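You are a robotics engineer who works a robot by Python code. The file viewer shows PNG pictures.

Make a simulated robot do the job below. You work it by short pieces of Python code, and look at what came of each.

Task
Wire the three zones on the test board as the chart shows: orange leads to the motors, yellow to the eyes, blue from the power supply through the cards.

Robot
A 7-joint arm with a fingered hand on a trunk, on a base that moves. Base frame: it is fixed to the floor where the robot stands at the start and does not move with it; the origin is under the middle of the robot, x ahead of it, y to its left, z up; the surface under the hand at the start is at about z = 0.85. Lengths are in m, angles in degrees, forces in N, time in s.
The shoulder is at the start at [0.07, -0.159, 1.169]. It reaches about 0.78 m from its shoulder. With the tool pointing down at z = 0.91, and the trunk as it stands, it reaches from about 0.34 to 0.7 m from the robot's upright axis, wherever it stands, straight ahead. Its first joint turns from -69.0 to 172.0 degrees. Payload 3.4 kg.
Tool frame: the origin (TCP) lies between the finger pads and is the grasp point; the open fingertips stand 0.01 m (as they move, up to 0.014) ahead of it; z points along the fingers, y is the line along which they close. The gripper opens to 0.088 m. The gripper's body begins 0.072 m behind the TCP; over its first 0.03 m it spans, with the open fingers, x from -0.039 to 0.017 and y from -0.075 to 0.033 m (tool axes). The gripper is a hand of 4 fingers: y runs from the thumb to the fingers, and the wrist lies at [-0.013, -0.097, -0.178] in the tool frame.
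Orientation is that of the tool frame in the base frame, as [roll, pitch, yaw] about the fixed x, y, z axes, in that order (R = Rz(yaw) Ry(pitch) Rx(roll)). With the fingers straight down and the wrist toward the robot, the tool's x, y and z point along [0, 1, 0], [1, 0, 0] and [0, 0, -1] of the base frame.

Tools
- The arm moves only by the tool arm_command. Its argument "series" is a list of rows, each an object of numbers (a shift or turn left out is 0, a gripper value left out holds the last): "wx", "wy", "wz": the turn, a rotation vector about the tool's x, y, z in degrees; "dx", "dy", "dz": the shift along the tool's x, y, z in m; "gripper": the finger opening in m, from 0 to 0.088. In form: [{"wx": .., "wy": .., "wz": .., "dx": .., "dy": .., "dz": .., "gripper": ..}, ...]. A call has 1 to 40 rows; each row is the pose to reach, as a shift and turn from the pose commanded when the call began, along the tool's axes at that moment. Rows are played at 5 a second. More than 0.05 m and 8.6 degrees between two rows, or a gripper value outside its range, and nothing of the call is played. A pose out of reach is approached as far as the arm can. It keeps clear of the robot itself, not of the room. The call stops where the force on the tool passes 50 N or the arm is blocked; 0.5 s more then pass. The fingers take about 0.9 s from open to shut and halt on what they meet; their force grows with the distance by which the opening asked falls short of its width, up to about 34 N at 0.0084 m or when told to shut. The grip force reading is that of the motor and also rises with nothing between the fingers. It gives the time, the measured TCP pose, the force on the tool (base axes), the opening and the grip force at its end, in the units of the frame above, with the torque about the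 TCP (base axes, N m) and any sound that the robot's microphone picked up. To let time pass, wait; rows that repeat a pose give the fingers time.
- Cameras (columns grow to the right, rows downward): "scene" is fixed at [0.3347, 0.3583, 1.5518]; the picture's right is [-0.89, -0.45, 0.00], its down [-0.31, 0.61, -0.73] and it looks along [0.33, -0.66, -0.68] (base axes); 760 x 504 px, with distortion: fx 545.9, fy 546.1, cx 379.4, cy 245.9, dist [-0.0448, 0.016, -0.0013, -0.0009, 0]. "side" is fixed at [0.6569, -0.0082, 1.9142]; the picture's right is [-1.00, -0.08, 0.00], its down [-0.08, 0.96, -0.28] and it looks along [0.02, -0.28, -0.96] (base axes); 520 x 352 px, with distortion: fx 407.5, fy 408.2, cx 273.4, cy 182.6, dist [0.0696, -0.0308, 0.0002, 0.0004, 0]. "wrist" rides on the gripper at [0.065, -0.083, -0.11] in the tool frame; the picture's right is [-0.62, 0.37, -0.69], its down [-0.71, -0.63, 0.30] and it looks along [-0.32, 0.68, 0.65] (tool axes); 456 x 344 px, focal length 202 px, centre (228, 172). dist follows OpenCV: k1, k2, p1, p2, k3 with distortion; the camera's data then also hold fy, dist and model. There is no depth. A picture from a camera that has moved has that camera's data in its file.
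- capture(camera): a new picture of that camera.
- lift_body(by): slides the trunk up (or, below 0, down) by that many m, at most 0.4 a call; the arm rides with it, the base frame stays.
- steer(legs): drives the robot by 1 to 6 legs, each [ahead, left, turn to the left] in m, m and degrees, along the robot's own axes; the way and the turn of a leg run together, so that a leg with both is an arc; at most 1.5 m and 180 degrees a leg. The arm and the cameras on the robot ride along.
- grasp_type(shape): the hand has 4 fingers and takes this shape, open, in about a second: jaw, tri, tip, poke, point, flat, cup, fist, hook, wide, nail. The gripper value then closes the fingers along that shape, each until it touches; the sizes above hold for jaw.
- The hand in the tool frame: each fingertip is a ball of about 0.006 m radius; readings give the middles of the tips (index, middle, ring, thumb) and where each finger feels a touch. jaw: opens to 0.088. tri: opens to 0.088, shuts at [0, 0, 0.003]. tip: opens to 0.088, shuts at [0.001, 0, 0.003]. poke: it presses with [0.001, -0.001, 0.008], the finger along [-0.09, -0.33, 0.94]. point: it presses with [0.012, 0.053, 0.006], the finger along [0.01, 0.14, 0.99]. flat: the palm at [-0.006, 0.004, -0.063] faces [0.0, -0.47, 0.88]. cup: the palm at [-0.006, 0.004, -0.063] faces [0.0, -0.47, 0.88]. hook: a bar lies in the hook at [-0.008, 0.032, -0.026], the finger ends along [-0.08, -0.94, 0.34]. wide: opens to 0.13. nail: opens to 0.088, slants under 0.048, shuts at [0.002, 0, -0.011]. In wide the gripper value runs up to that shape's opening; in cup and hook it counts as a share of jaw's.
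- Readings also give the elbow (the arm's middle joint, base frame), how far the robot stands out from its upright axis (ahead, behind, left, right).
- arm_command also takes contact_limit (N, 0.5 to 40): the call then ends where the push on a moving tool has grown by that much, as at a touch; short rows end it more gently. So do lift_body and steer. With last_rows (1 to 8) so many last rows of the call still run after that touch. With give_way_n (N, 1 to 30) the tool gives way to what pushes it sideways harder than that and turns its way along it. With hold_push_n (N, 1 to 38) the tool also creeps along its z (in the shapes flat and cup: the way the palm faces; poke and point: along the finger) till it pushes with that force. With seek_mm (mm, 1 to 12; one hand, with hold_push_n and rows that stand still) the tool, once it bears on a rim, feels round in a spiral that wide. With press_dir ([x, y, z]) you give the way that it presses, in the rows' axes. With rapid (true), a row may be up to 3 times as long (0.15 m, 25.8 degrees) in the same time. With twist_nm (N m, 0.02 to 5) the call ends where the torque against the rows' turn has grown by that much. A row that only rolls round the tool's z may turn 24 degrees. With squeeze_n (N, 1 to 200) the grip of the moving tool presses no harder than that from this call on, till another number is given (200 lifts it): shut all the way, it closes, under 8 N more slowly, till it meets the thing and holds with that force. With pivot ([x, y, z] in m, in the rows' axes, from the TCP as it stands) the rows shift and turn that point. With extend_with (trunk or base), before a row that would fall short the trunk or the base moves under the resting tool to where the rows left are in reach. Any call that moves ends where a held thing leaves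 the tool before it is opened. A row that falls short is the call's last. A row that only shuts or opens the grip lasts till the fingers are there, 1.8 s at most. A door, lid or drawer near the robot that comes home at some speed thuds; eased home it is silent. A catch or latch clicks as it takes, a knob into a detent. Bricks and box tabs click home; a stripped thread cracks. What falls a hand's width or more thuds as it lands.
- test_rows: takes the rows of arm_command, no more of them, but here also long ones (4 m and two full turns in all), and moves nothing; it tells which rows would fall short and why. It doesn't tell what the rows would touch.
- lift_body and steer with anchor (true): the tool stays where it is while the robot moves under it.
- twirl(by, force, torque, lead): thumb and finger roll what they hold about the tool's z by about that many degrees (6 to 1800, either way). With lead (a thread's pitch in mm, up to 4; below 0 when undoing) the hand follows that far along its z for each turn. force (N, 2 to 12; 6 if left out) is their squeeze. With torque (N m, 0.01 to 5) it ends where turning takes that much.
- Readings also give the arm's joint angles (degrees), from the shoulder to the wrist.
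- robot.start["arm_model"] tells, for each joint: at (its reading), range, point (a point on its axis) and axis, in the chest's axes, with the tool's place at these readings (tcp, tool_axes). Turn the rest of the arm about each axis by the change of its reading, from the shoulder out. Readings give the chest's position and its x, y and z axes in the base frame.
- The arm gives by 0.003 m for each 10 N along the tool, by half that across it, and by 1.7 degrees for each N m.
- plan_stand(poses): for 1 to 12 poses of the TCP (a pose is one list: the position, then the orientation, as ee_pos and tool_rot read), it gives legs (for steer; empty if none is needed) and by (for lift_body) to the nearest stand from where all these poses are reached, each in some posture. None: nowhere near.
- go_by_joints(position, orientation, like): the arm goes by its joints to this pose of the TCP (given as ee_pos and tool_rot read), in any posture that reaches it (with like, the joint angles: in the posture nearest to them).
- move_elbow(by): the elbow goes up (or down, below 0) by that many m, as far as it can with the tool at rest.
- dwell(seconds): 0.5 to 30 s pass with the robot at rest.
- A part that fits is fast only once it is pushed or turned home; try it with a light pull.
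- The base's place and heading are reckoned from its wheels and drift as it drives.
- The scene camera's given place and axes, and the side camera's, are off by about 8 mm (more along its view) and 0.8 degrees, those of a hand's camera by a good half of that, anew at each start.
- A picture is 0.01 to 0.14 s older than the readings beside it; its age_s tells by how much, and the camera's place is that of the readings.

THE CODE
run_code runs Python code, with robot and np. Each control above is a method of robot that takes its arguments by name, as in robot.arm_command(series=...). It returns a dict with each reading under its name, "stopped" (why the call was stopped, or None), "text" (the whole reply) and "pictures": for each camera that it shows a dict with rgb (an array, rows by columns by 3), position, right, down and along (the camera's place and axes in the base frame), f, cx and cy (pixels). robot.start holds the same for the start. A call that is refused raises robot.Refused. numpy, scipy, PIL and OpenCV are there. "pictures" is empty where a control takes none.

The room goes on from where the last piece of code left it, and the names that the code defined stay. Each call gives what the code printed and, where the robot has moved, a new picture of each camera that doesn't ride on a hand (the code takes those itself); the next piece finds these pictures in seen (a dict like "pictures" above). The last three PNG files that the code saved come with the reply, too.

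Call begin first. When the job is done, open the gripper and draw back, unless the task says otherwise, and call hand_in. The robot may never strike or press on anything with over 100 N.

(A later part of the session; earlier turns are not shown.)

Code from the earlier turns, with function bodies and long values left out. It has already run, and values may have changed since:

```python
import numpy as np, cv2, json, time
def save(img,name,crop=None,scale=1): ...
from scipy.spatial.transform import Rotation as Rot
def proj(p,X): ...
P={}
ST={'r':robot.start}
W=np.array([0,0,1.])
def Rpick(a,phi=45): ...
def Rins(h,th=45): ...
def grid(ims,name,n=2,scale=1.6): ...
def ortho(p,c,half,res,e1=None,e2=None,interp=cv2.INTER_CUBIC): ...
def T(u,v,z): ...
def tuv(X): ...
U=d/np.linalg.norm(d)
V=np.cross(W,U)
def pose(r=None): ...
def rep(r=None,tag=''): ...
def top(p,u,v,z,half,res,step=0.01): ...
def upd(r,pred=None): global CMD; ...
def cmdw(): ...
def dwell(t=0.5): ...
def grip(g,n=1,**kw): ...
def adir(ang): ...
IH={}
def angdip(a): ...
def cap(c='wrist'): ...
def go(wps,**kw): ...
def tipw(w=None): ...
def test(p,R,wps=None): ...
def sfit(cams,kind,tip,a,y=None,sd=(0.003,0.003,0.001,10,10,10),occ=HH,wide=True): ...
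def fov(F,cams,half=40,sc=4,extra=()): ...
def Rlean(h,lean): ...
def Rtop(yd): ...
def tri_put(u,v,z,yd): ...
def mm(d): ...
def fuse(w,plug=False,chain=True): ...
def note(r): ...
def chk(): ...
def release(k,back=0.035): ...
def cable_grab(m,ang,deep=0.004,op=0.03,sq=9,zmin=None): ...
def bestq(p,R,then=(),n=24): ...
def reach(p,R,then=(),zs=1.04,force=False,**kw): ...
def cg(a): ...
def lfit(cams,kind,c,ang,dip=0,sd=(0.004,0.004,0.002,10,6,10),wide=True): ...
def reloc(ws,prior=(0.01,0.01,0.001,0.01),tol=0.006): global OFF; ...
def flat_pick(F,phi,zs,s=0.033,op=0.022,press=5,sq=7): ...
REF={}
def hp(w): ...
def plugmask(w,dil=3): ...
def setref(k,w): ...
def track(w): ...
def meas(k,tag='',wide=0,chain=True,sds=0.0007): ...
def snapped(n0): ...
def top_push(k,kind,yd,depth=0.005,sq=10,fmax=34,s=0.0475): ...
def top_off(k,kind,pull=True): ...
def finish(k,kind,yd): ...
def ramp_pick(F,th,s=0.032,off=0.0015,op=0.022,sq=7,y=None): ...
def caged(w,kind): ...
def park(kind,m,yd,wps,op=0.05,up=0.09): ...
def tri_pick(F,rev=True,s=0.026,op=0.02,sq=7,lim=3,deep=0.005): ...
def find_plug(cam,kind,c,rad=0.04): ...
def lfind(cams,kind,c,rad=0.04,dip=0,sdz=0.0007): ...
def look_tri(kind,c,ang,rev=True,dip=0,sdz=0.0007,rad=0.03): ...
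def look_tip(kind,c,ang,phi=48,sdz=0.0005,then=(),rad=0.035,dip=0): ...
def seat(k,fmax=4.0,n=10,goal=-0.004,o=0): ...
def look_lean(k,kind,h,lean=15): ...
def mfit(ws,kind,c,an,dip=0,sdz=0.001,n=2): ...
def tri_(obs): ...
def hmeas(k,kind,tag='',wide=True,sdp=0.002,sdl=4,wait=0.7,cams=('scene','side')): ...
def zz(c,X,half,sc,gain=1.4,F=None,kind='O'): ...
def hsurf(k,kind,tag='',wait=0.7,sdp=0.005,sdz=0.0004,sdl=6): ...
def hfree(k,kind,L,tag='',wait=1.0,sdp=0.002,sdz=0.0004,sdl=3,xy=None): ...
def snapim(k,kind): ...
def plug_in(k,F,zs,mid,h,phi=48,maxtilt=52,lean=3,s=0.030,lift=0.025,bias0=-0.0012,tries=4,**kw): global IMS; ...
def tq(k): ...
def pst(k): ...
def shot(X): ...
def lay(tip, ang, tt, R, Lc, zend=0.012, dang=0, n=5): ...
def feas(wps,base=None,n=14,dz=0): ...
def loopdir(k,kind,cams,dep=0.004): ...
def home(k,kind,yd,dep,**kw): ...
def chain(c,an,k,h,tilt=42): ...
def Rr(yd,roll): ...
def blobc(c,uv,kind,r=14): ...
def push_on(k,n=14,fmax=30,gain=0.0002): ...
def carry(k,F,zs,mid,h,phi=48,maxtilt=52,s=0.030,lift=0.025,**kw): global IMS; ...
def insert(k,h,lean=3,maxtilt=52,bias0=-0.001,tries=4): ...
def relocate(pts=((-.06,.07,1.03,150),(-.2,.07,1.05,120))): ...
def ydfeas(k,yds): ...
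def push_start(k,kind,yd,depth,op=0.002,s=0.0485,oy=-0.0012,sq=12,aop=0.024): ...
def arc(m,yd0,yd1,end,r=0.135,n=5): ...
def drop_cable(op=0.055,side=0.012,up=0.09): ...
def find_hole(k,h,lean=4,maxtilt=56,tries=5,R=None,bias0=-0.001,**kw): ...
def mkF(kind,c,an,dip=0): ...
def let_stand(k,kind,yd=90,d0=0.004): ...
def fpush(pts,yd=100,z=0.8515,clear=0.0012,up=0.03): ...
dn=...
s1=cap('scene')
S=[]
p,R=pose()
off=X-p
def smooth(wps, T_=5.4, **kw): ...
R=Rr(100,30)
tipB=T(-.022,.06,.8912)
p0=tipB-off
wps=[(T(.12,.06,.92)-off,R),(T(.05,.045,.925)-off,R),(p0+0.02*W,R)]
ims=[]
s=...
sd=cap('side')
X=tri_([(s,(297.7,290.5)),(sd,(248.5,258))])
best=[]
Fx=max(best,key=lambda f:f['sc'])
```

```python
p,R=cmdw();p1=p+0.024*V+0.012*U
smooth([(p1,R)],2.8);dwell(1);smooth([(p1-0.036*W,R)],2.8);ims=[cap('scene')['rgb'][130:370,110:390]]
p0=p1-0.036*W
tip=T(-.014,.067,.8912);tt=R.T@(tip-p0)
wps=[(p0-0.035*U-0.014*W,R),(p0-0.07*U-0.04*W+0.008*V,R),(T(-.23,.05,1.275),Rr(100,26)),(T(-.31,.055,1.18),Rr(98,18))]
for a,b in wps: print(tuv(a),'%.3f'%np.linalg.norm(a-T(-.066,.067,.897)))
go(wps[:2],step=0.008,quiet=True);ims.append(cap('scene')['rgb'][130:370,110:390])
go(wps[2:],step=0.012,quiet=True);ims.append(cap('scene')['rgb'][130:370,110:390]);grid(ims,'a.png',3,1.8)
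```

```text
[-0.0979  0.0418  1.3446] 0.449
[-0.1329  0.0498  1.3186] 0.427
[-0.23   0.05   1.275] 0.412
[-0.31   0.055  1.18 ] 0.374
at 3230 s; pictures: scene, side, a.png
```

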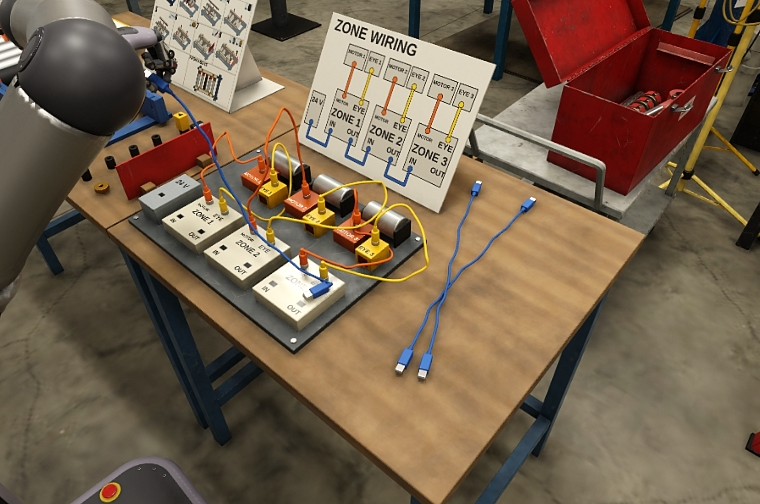

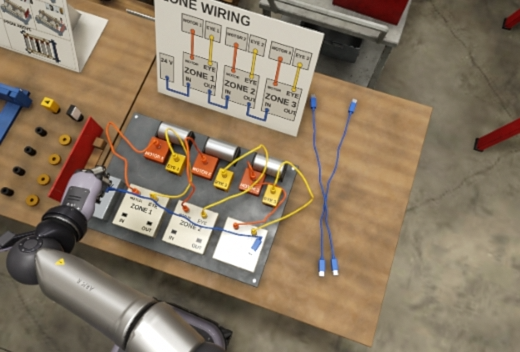

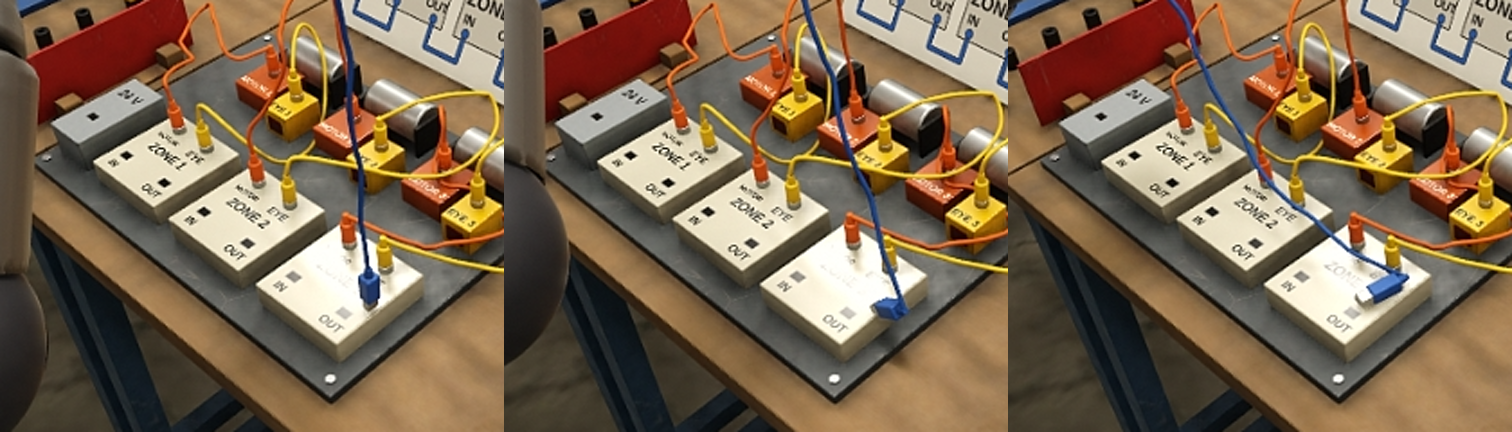

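```python
wps=[(T(-.375,.05,1.08),Rr(95,9)),(T(-.42,.047,.98),Rr(92,2)),(T(-.438,.046,.935),Rtop(90))]
print(test(None,None,wps+[(T(-.438,.046,.905),Rtop(90))]))
go(wps,step=0.012,quiet=True);note(dwell(0.5));rep();w=fuse(cap(),chain=False);print(w['ks'],tuv(w['tool'][0]),tuv(pose()[0]))
s=cap('scene');save(s['rgb'],'a.png',(110,130,390,370),3);save(w['rgb'],'b.png',None,1.7)
```

```text
every row is in reach
 t 3236.5 uvz [-0.4385  0.0463  0.9357] Fuvw [ 0.1  0.5 -0.1] w 0.0108 gf 9.8 q [ 110  -12   64   92 -109  -68  109]   {'mean force': [0.02, 0.24, -0.06], 'touch': [[0.0083, 0.0067, 0.0025], [-0.0066, 0.0067, 0.0026], None, [-0.0003, -0.0079, 0.0031]]}
[] [-0.4373  0.0462  0.9351] [-0.4385  0.0463  0.9357]
at 3236 s; pictures: scene, side, a.png, b.png
```

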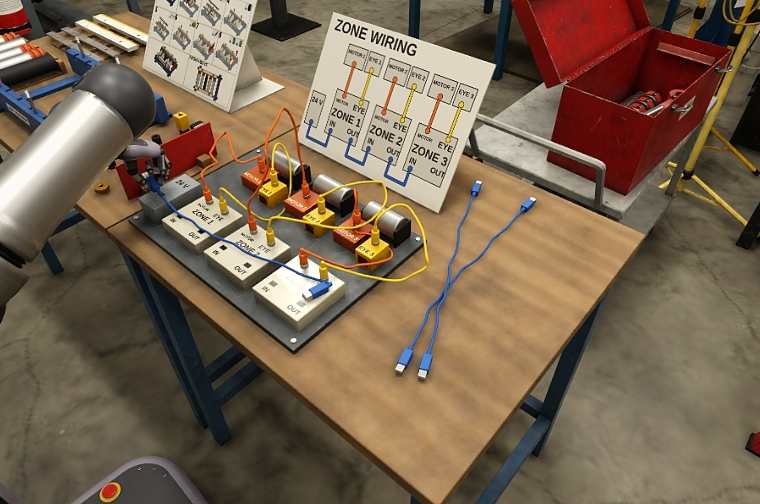

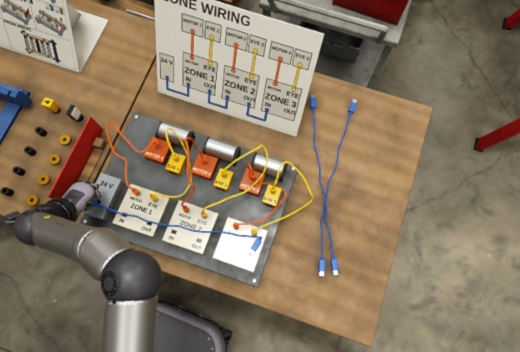

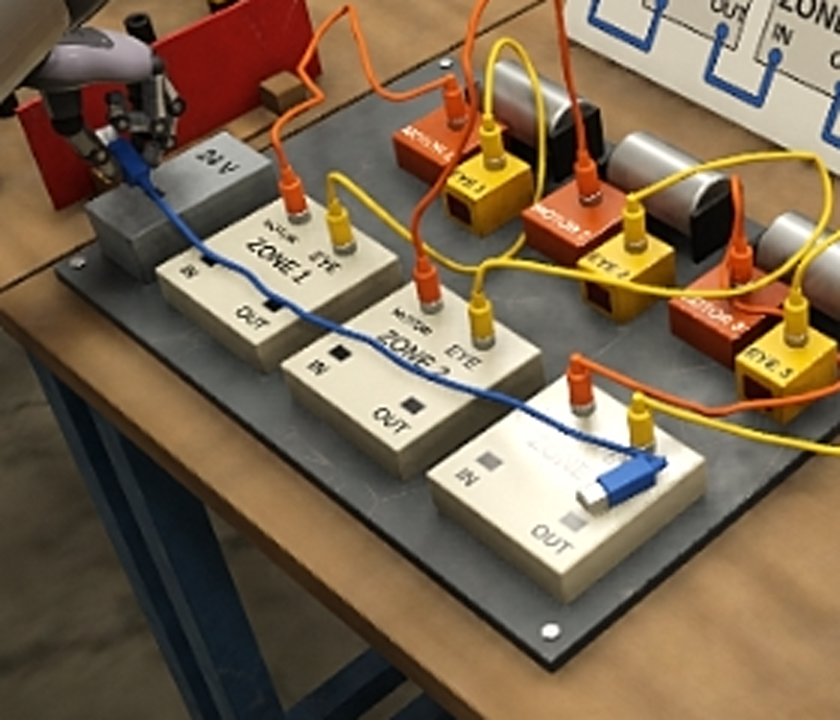

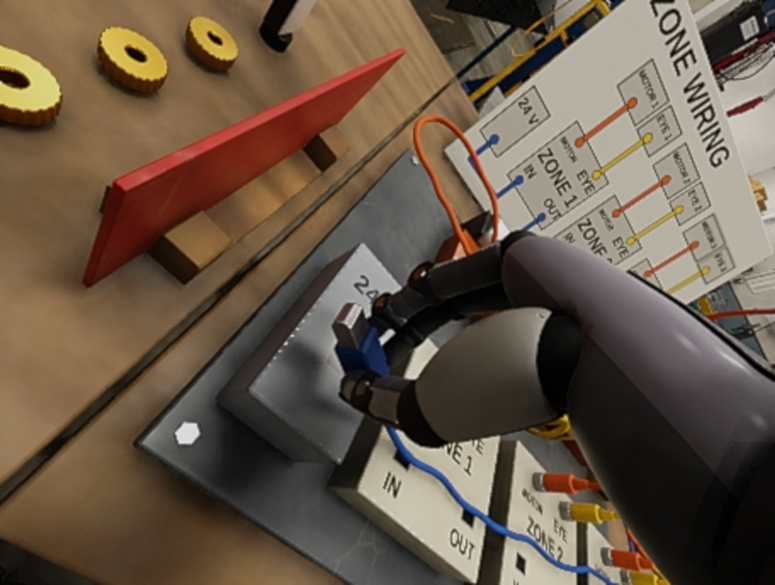

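```python
tri_put(-.426,.045,.9032,90);rep()
k='PS';h=90
print(test(None,None,[(T(-.43,.04,.99),Rtop(95))]));go([(T(-.43,.04,.99),Rtop(95))],quiet=True);dwell(0.5);w0=fuse(cap(),chain=False);print(w0['ks'])
F0=lfind([w0],'B',(-.428,.045,.9087),0.02);save(fov(F0,[w0,cap('scene')]),'a.png',None,1.5)
c=tuv(F0['c']);an=angdip(F0['a'])[0];ch=chain(c,an,k,h);print(feas(ch)[:2]);print(test(None,None,ch)[:200])
```

```text
t 3240.8 uvz [-0.4254  0.0469  0.9588] Fuvw [ 1.  -0.3 -0.2] w 0.0214 gf 0.1 q [ 114   -9   65   95 -107  -68  108]   {}
every row is in reach
[]
found [232.045  -0.422   0.047 252.   ]
B centre [-0.4219  0.0502  0.9086] ang/dip [-98.7  -0.8] y [-0.99  0.15 -0.  ] sc 13 sg [0.7 0.5 0.7 1.6 2.6 3.8]
(-9, None)
every row is in reach
at 3242 s; pictures: scene, side, a.png
```

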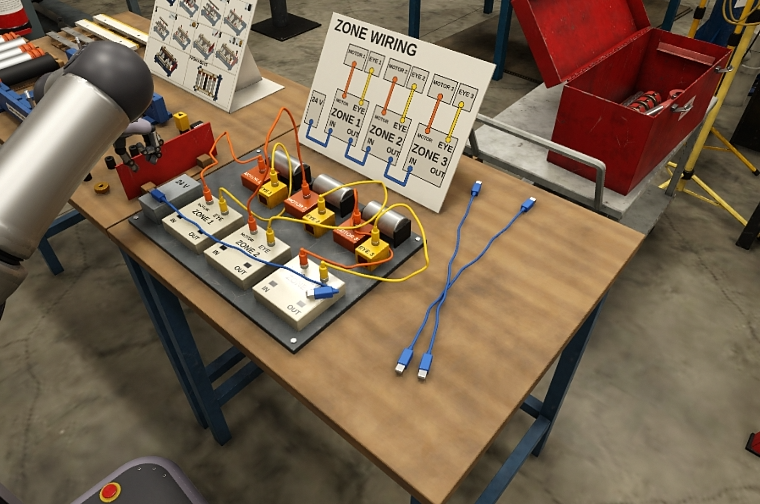

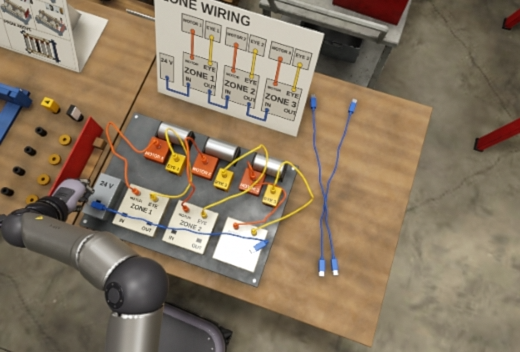

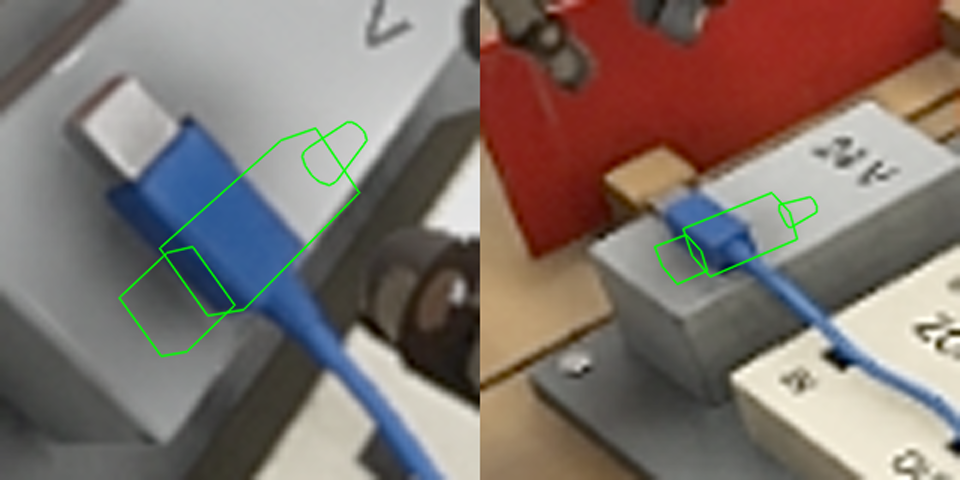

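```python
def chroma(rgb,kind):
    f=rgb.astype(float);r_,g_,b_=f[...,0],f[...,1],f[...,2]
    if kind=='O': return r_-1.3*g_
    if kind=='Y': return np.minimum(g_-1.45*b_,(1.5*g_-r_)*3)
    return b_-1.3*r_
s=cap('scene');F0=lfind([w0,s],'B',(-.428,.045,.9087),0.02);save(fov(F0,[w0,s]),'a.png',None,1.5)
c=tuv(F0['c']);an=angdip(F0['a'])[0];ch=chain(c,an,k,h);print(feas(ch)[:2]);print(test(None,None,ch)[:200]);save(top(w0,-.43,.05,.9032,.05,.00015),'b.png')
```

```text
found [319.874  -0.428   0.045 174.   ]
B centre [-0.4298  0.0434  0.909 ] ang/dip [178.4   1.3] y [ 0.03  1.   -0.  ] sc 375 sg [0.2 0.3 0.5 0.7 1.1 2. ]
(np.float64(24.604410375496116), array([ 62.9121,  22.7262,  93.8303, 114.1131,  18.8731,  54.7955, -61.0821]))
would fall short: row 8 (row 8: joint 5 at its end (1 is at the shoulder); short by 0.017 m and 0.0 degrees; another posture of the arm reaches the last pose; with extend_with the robot looks for a pl
at 3242 s; pictures: scene, side, a.png, b.png
```

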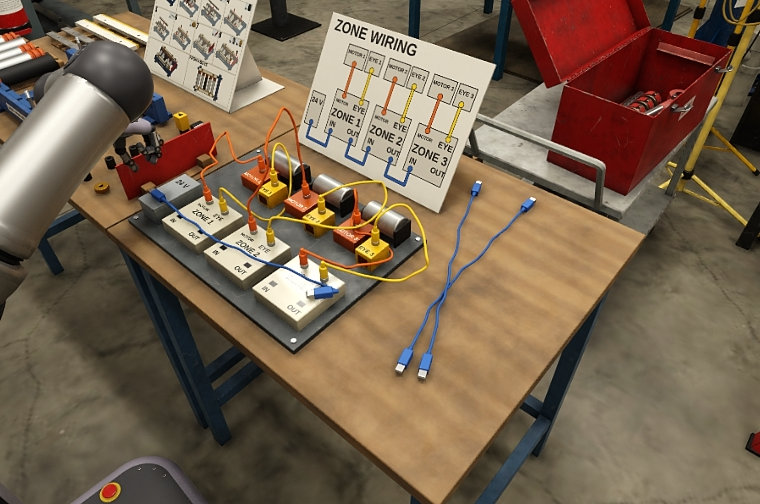

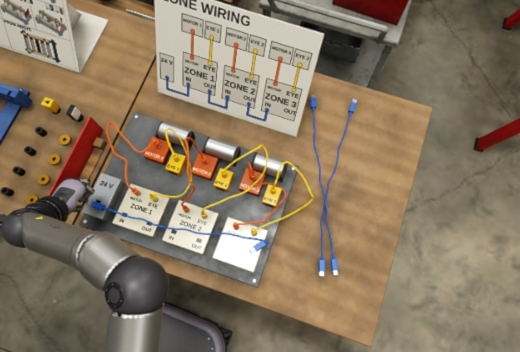

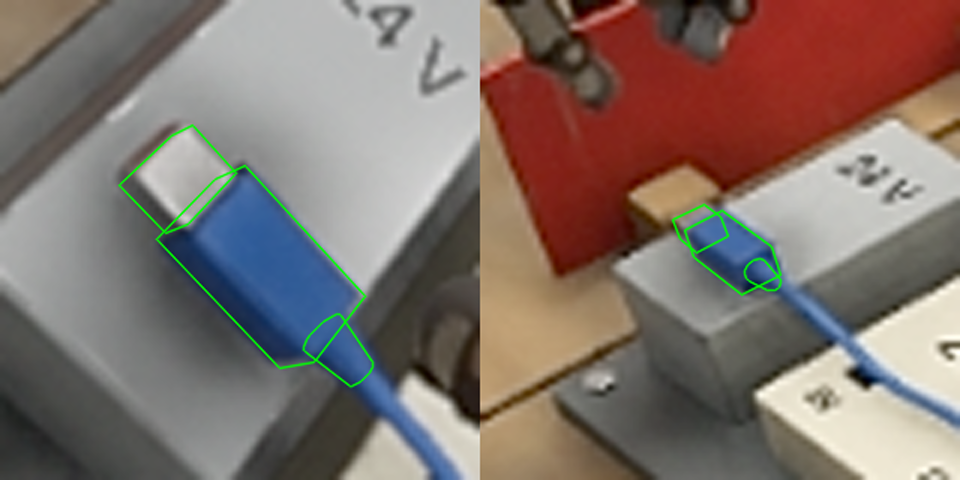

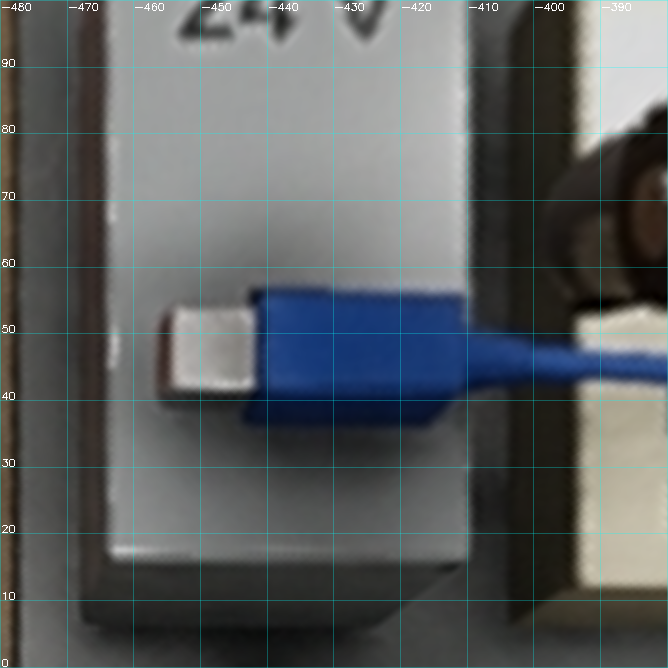

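```python
upd(robot.grasp_type(shape='tip'));grip(0.022,1)
Rp=Rpick(adir(an),48);g=T(*c)
mid=[(T(-.425,.045,.962),Rpick(adir(-160),25)),(T(-.43,.05,.968),Rpick(adir(-125),0)),(T(-.434,.052,.968),Rins(adir(80),25))]
ch=[(g+0.035*W+0.03*U,Rp),(g,Rp),(g+0.025*W,Rp)]+mid+[(P[k]+0.06*W,Rins(adir(h),42)),(P[k]+0.018*W,Rins(adir(h),45))]
go([(T(-.40,-.01,1.10),Rtop(100))],quiet=True)
reach(T(-.39,.0,1.08),Rp,ch,zs=1.10,force=True);print(test(None,None,ch))
F,im,w=look_tip('B',c,an,then=ch[2:],rad=0.012);save(im,'a.png',None,1.5);save(w['rgb'],'b.png',None,1.6);print(w['ks'])
```

```text
posture [113.  31.  79. 132.  48.  51. -40.] margin 12
every row is in reach
found [307.673  -0.432   0.047 186.   ]
B centre [-0.4297  0.0453  0.9095] ang/dip [179.7   1.2] y [ 0.01  1.   -0.02] sc 154 sg [0.5 0.4 0.5 1.  1.4 1.8]
[]
at 3254 s; pictures: scene, side, a.png, b.png
```

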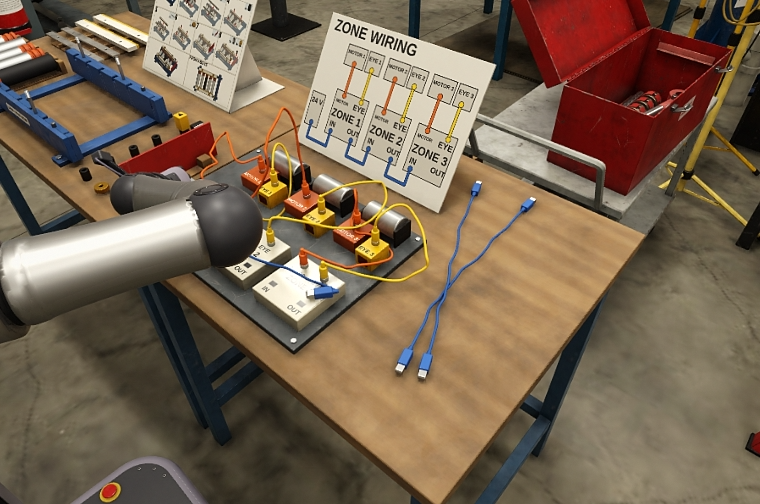

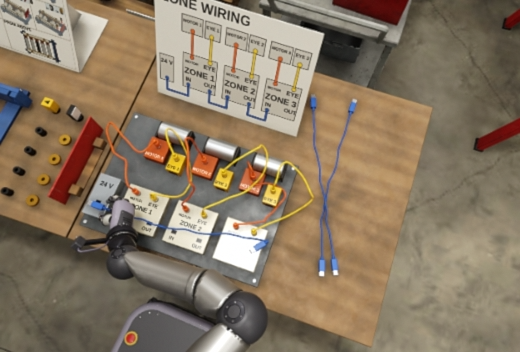

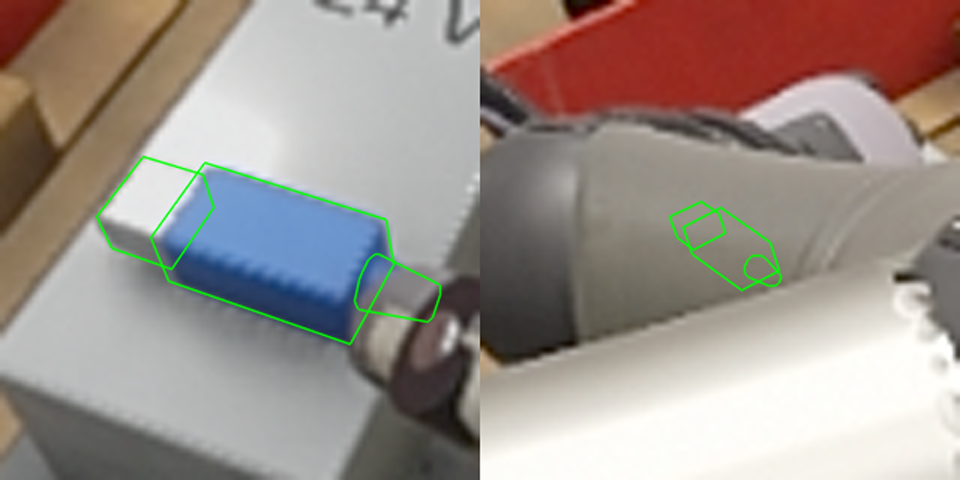

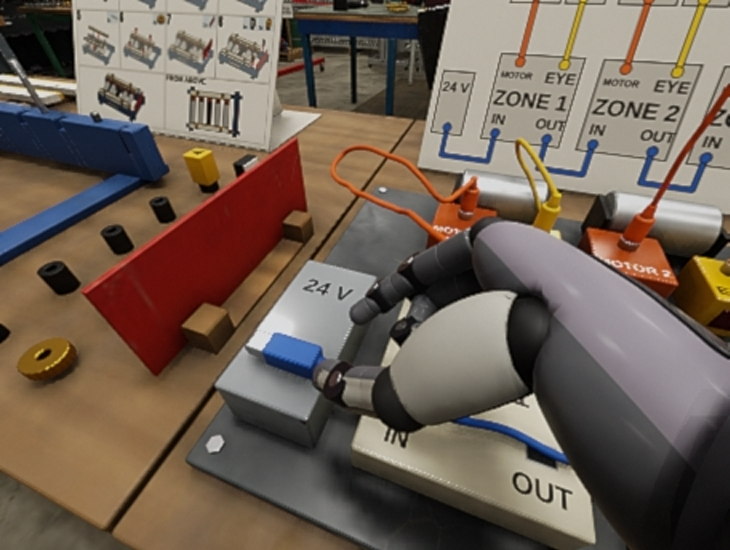

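```python
ok=carry(k,F,0.9032,mid,h,maxtilt=48,sq=12,op=0.023);print(ok);rep();w=IH['w'];save(zz(w,w['tool'][0]-0.015*W,50,8,F=dict(tip=tipw(w)[0],a=tipw(w)[1],y=w['tool'][1]@IH['y']),kind='B'),'b.png')
```

```text
B centre [-0.4301  0.0467  0.9093] ang/dip [-179.     0.8] y [-0.02  1.   -0.02] sc 76 sg [0.4 0.4 0.5 1.3 1.6 2.2]
tips above surface [5.4 6.9] touch [True, False, False, True] [-0.2, -1.1, 4.9] lateral 0.7
hand [32.2  2.7 40.2 -2.1  0.2  1.4] sc 86
  w 0.0072 gf 12.4
hand [30.2  3.1 41.8 -2.   0.1  0.5] sc 122
hand [31.5  2.2 52.8 -1.6 -0.1 -5.3] sc 104
True
 t 3269.7 uvz [-0.4332  0.0542  0.9659] Fuvw [-0.   0.1 -0.6] w 0.0067 gf 5.4 q [ 117    1   56  110   30   34 -130]   {'mean force': [-0.15, 0.01, -0.36], 'touch': [[0.0013, 0.0065, 0.0044], None, None, [0.0002, -0.0091, 0.003]]}
at 3270 s; pictures: scene, side, a.png, b.png
```

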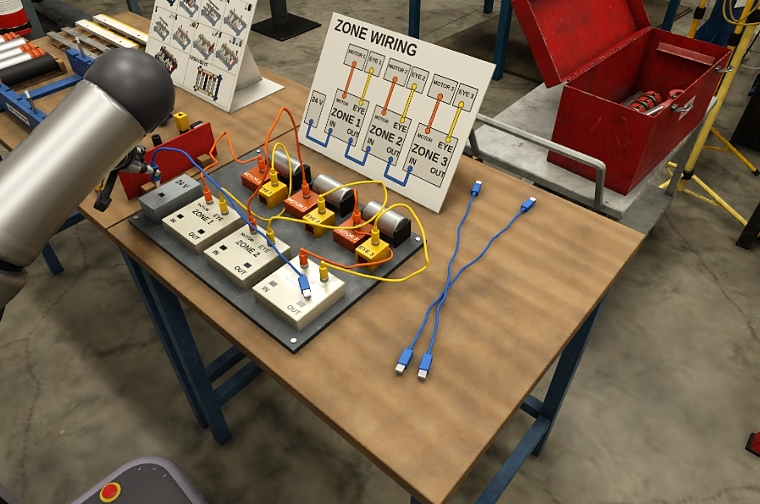

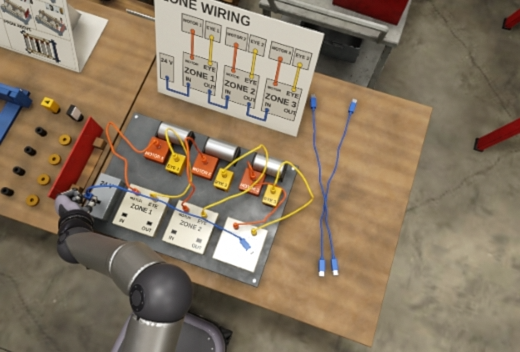

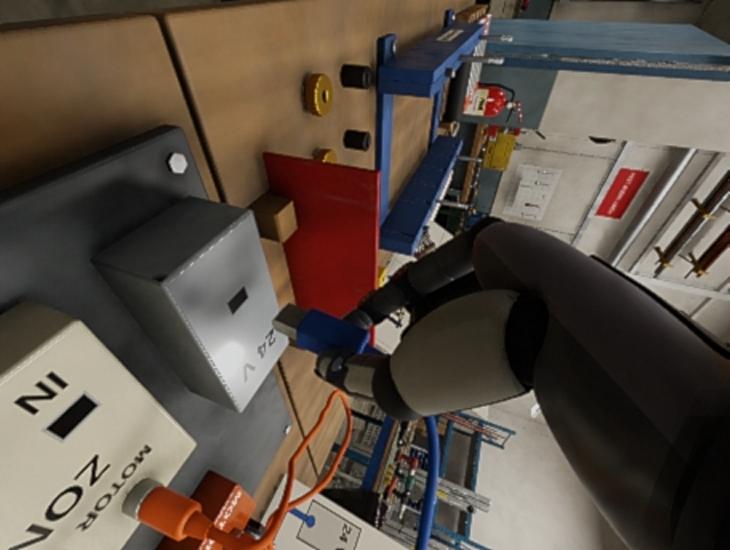

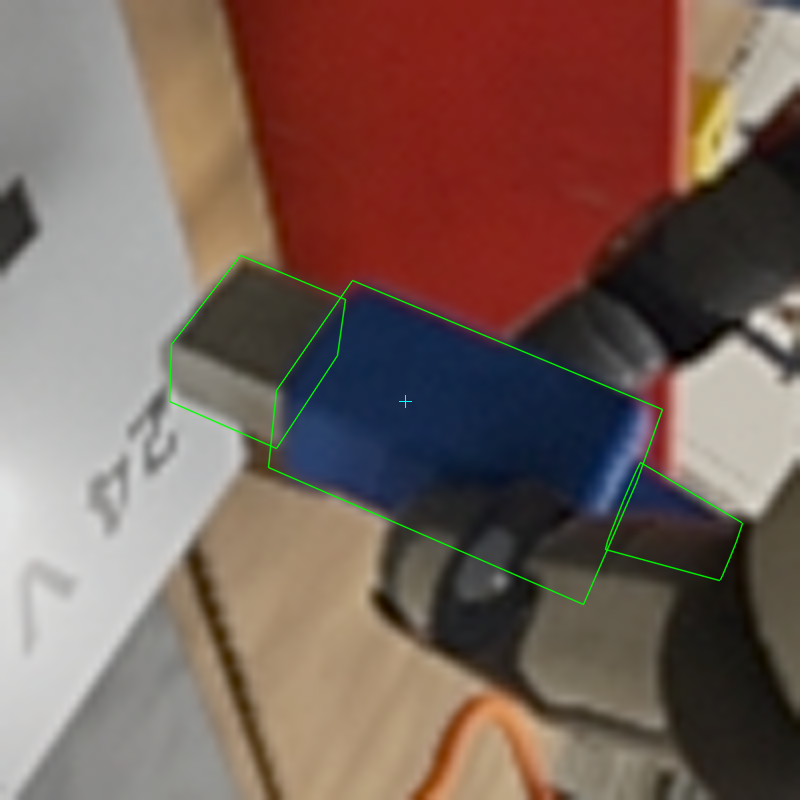

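```python
print(ST['r']['fingertips'])
IMS=[];REF.clear();R=Rlean(h,2)
wp=[(P[k]+0.011*W-R@IH['tip'],R)];print(test(None,None,wp+[(wp[0][0]-0.022*W,R)]))
go(wp,quiet=True,step=0.012);chk();IH['sdpsi']=1.5
for i in range(2): e=meas(k,'hover',1,False,0.003)
w=IH['w'];t_,a_=tipw(w);y_=w['tool'][1]@IH['y'];print('plug yaw',np.degrees(np.arctan2(y_@V,y_@U)))
grid([zz(w,P[k]+0.015*W,50,7,F=dict(tip=t_,a=a_,y=y_),kind='B'),zz(w,P[k]+0.015*W,50,7)],'a.png',2,1);s=cap('scene');save(zz(s,P[k]+0.02*W,30,10,F=dict(tip=t_,a=a_,y=y_),kind='B'),'b.png')
```

```text
[[0.0005, 0.0086, 0.0036], [-0.0069, -0.0015, -0.0482], [-0.0219, -0.0037, -0.0545], [0.0019, -0.0132, 0.0025]]
every row is in reach
 hover tip [ 0.1  0.3 11.8] lean [1. 2.] h [31.4  1.8 53.1 -1.1 -2.6] sc115 F [ 0.   0.1 -0.2] gf 5.6 2 ncc0.00
 hover tip [-0.   0.2 11.7] lean [1. 3.] h [31.4  1.6 53.4 -1.  -2.2] sc114 F [ 0.5 -0.2 -0. ] gf 4.8 2 ncc0.00
plug yaw 178.03260980409524
at 3272 s; pictures: scene, side, a.png, b.png
```

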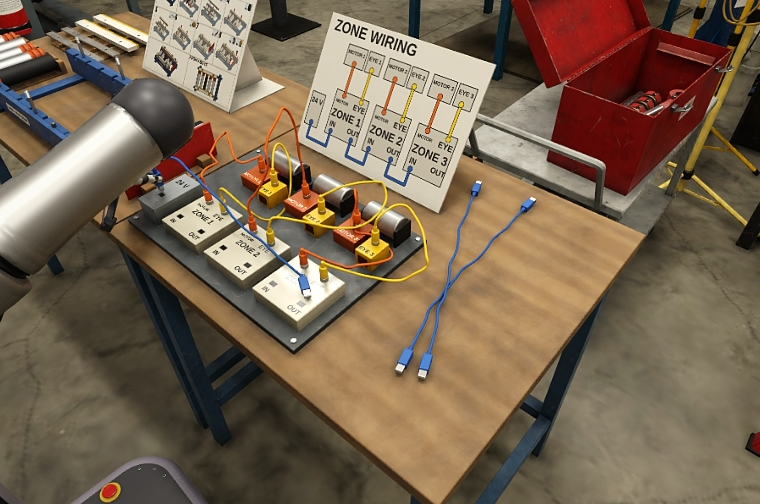

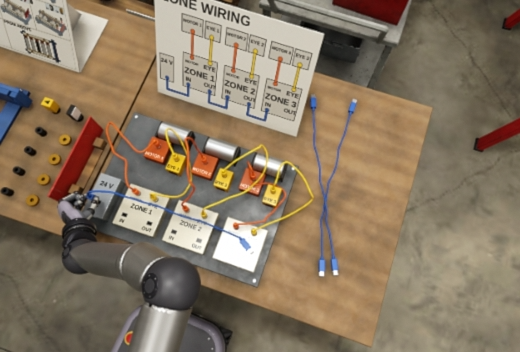

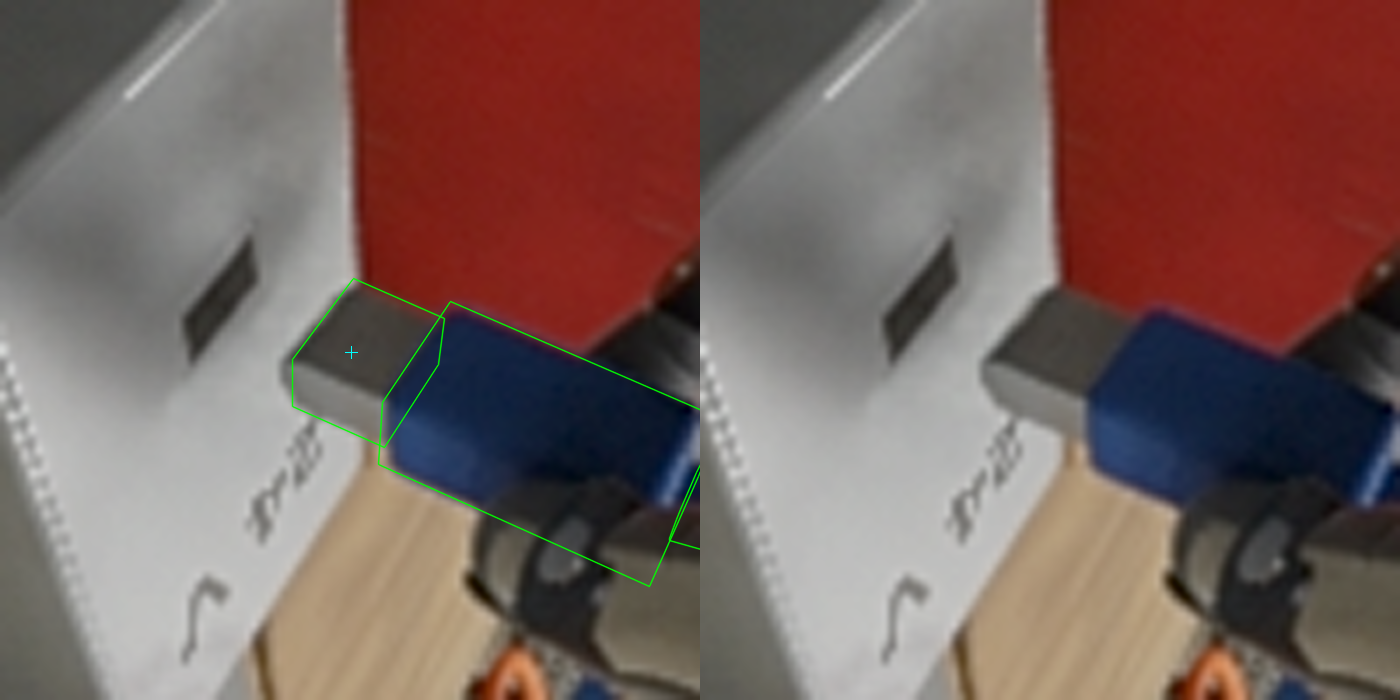

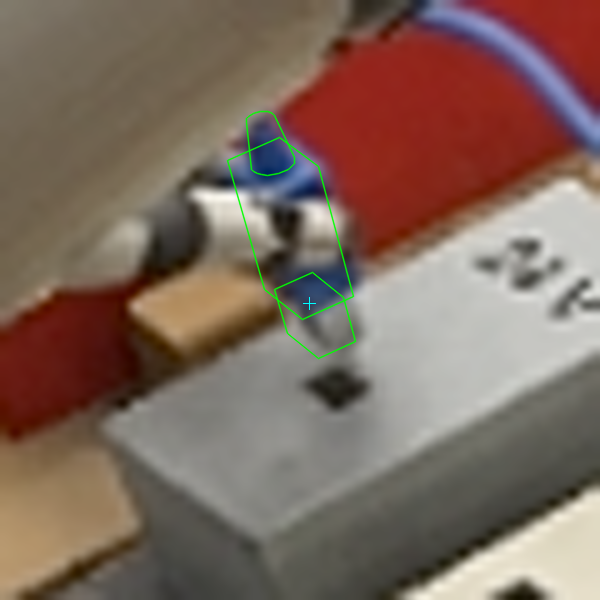

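```python
h=91.5;ok=insert(k,h,2,52,bias0=0.0,tries=2)
```

```text
hover tip [ 0.6  0.  12.2] lean [-0.  2.] h [31.4  1.6 53.5 -1.1 -2. ] sc117 F [ 0.1  0.3 -0.1] gf 5.1 2 ncc0.00
 over  tip [0.1 0.2 4. ] lean [-0.  1.] h [31.2  1.6 52.6 -1.  -2.5] sc110 F [-0.1 -0.5  0.2] gf 5.6 2 ncc0.90
 poke  tip [ 0.8 -1.5  3.5] lean [-0.  1.] h [30.9  1.9 52.6 -1.  -1. ] sc105 F [ 0.2 -0.2  0.7] gf 5.4 2 ncc0.78
 more  tip [-0.3  0.6  3.5] lean [-0. -2.] h [30.8  1.4 49.2 -1.  -1.9] sc115 F [0.  0.  0.5] gf 5.6 2 ncc0.77
 more  tip [-1.3  3.1  3.2] lean [ 0. -8.] h [31.   2.1 43.2 -1.1  2.3] sc107 F [-0.4 -0.9  3.9] gf 12.1 2 ncc0.72
   bias -1.8
 lift  tip [ 0.  -2.7  7.3] lean [-0.  5.] h [31.5  2.  56.4 -1.  -7. ] sc95 F [ 0.  -0.1 -0.2] gf 5.1 2 ncc0.94
 over  tip [1.3 0.6 5.7] lean [0. 1.] h [30.5  1.4 52.7 -0.9 -0.5] sc111 F [ 0.4 -0.2 -0.3] gf 5.4 2 ncc0.86
 over  tip [ 0.8 -1.3  5. ] lean [0. 2.] h [30.2  1.7 53.3 -1.   0.6] sc112 F [-0.  -0.1 -0.7] gf 4.9 2 ncc0.82
 poke  tip [ 1.2 -3.2  3.2] lean [-0.  6.] h [30.7  1.8 57.  -1.  -1.2] sc106 F [-0.4 -0.2  1.3] gf 5.3 2 ncc0.57
 more  tip [-0.8  0.4  2.8] lean [ 0. -2.] h [31.1  2.1 49.1 -1.1  1.4] sc103 F [0.1 0.2 3.8] gf 11.9 2 ncc0.72
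   bias -2.5
 lift  tip [ 1.5 -3.8  7.8] lean [-0.  7.] h [30.7  2.  58.6 -0.9 -4.7] sc93 F [ 0.2  0.1 -0.2] gf 5.0 2 ncc0.93
found False
 t 3287.7 uvz [-0.4363  0.0537  0.9418] Fuvw [-0.2  0.1 -0.2] w 0.0059 gf 5.0 q [ 109    0   55  111   12   45 -126]   {'mean force': [-0.26, -0.04, -0.23], 'touch': [[0.0013, 0.0063, 0.0037], None, None, [0.0004, -0.0096, 0.0028]]}
at 3288 s; pictures: scene, side, b.png
```

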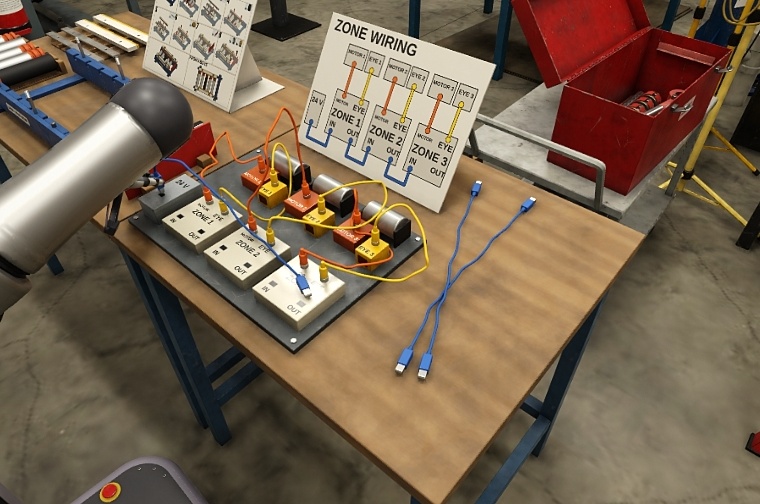

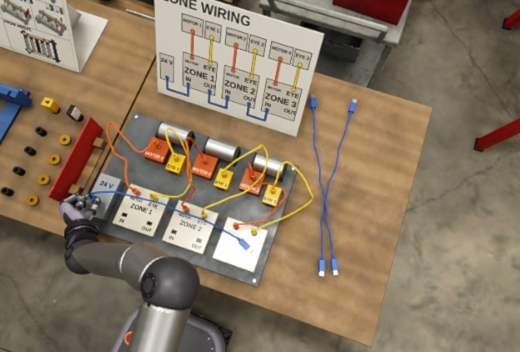

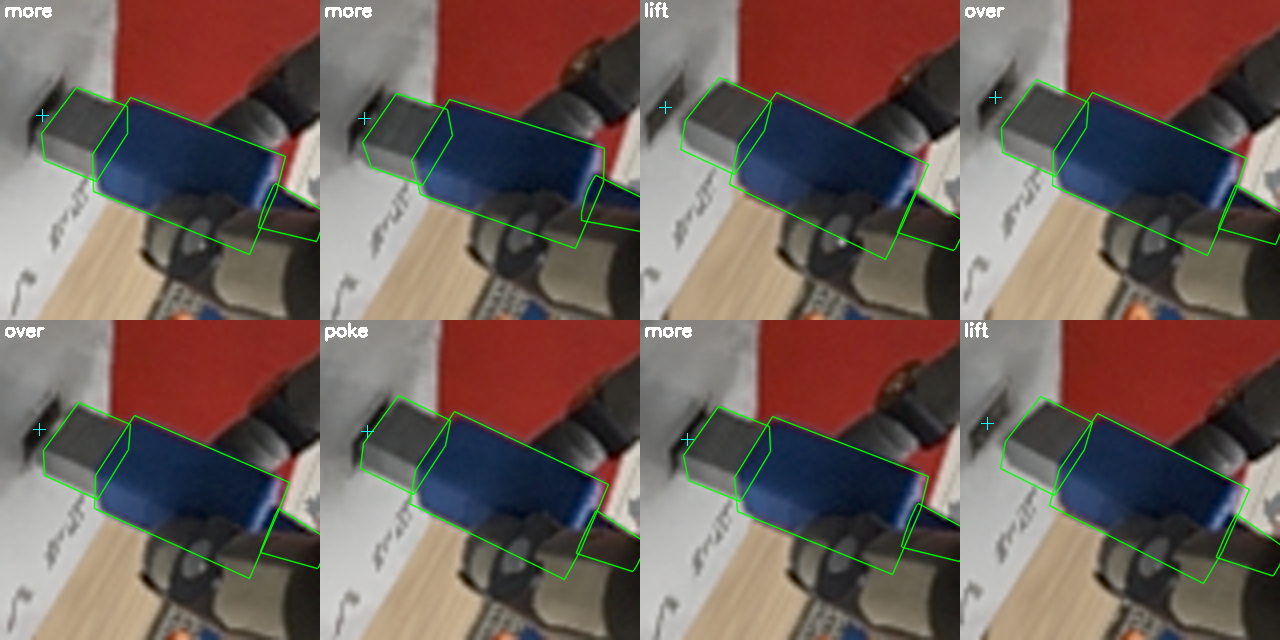

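```python
c=tuv(P[k]);print([i['tag'] for i in IMS])
def topx(w,k,half=0.014,res=0.00007,gain=1.6):
    c=tuv(P[k]);im,X=ortho(w,P[k],half,res);im=(255*(im/255.)**(1/gain)).astype(np.uint8).copy();n=im.shape[0]
    f=lambda du,dv:(int(n/2+du/res),int(n/2-dv/res))
    cv2.rectangle(im,f(-.0065,.0045),f(.0065,-.0045),(0,255,255),1);return im
sel=[i for i in IMS if i['tag'] in('poke','more')]
grid([topx(IMS[0]['w'],k)]+[topx(i['w'],k) for i in sel],'a.png',3,1.1)
```

```text
['hover', 'hover', 'hover', 'over', 'poke', 'more', 'more', 'lift', 'over', 'over', 'poke', 'more', 'lift']
at 3288 s; pictures: a.png
```

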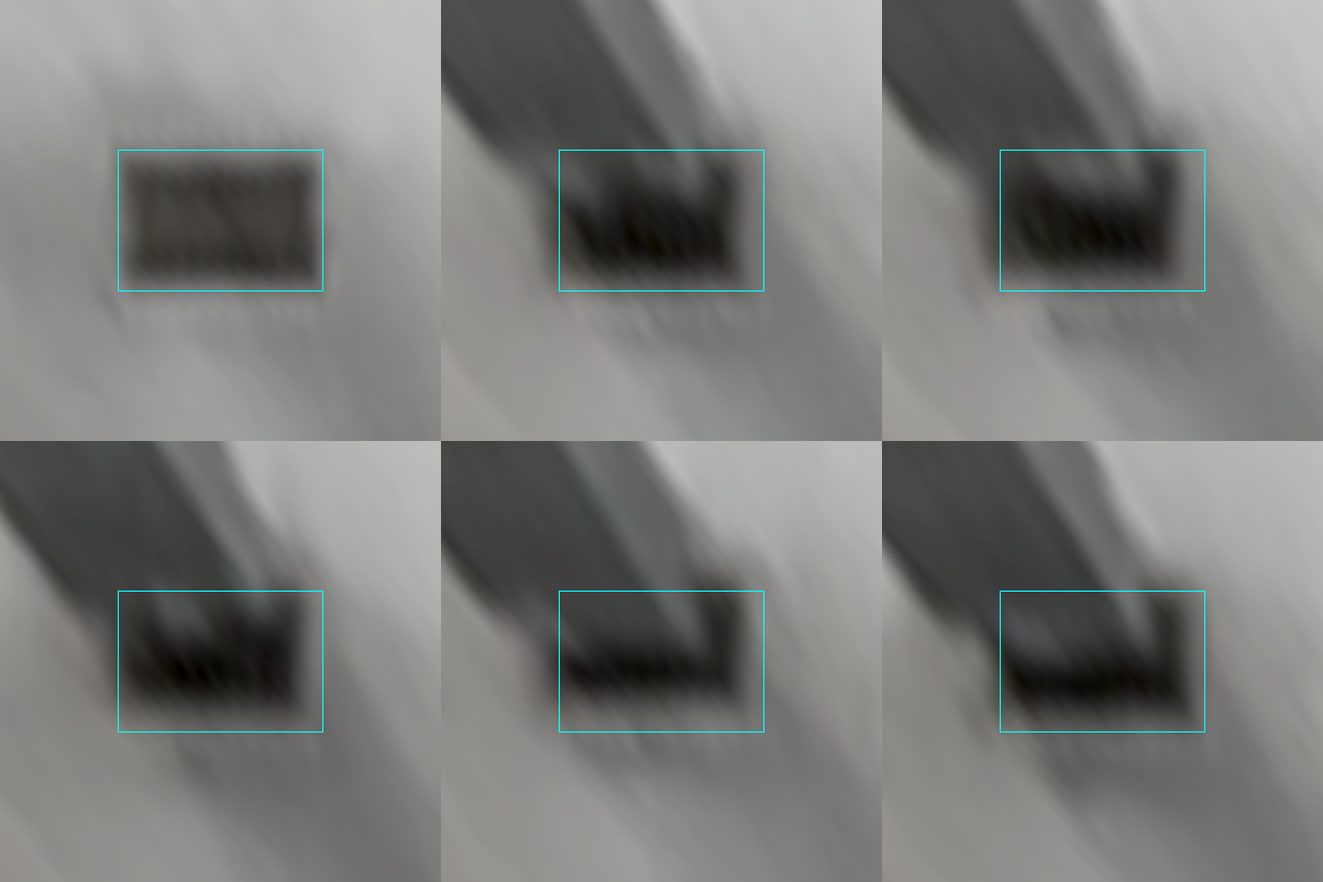

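```python
def zz2(c,X,half,sc,gain=1.5):
    cc=np.round(proj(c,X)).astype(int);x0,y0=cc-half;im=c['rgb'][y0:y0+2*half,x0:x0+2*half]
    return cv2.resize((255*(im/255.)**(1/gain)).astype(np.uint8),None,fx=sc,fy=sc,interpolation=cv2.INTER_LANCZOS4)
ws=[IMS[0],IMS[2],IMS[7],IMS[12]]
ims=[zz2(i['w'],i['w']['tool'][0]+i['w']['tool'][1]@(i['tip']-i['a']*0.004),18,14) for i in ws]
ims.append(zz2(w0,F0['tip']-F0['a']*0.004,18,14));ims.append(zz2(F['views'][0] if 'views' in F else w0,F['tip']-F['a']*0.004,18,14))
grid(ims,'a.png',3,1)
for i in IMS: print(i['tag'],mm(i['w']['tool'][0]-P[k]),i['w'].get('ks'))
```

```text
hover [-1.8  0.9 45. ] ['PS', 'Z1I']
hover [-1.8  0.8 45. ] ['PS', 'Z1I']
hover [-1.5  0.4 45.5] ['PS', 'Z1I']
over [-2.   0.1 37.1] ['Z1I', 'PS', 'PS', 'PS', 'PS']
poke [-2.  -1.4 36.3] ['Z1I', 'PS', 'PS', 'PS', 'PS']
more [-2.2 -1.6 36.2] ['Z1I', 'PS', 'PS', 'PS', 'PS']
more [-3.  -1.7 36.1] ['Z1I', 'PS', 'PS', 'PS', 'PS']
lift [-2.3 -0.4 40.4] ['Z1I', 'PS', 'PS', 'PS', 'PS']
over [-1.2  0.4 38.1] ['Z1I', 'PS', 'PS', 'PS', 'PS']
over [-1.7 -1.  37. ] ['Z1I', 'PS', 'PS', 'PS', 'PS']
poke [-1.5 -0.8 35.5] ['Z1I', 'PS', 'PS', 'PS', 'PS']
more [-2.3 -1.2 35.8] ['Z1I', 'PS', 'PS', 'PS', 'PS']
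lift [-1.1 -0.3 39.9] ['Z1I', 'PS', 'PS', 'PS', 'PS']
at 3288 s; pictures: a.png
```

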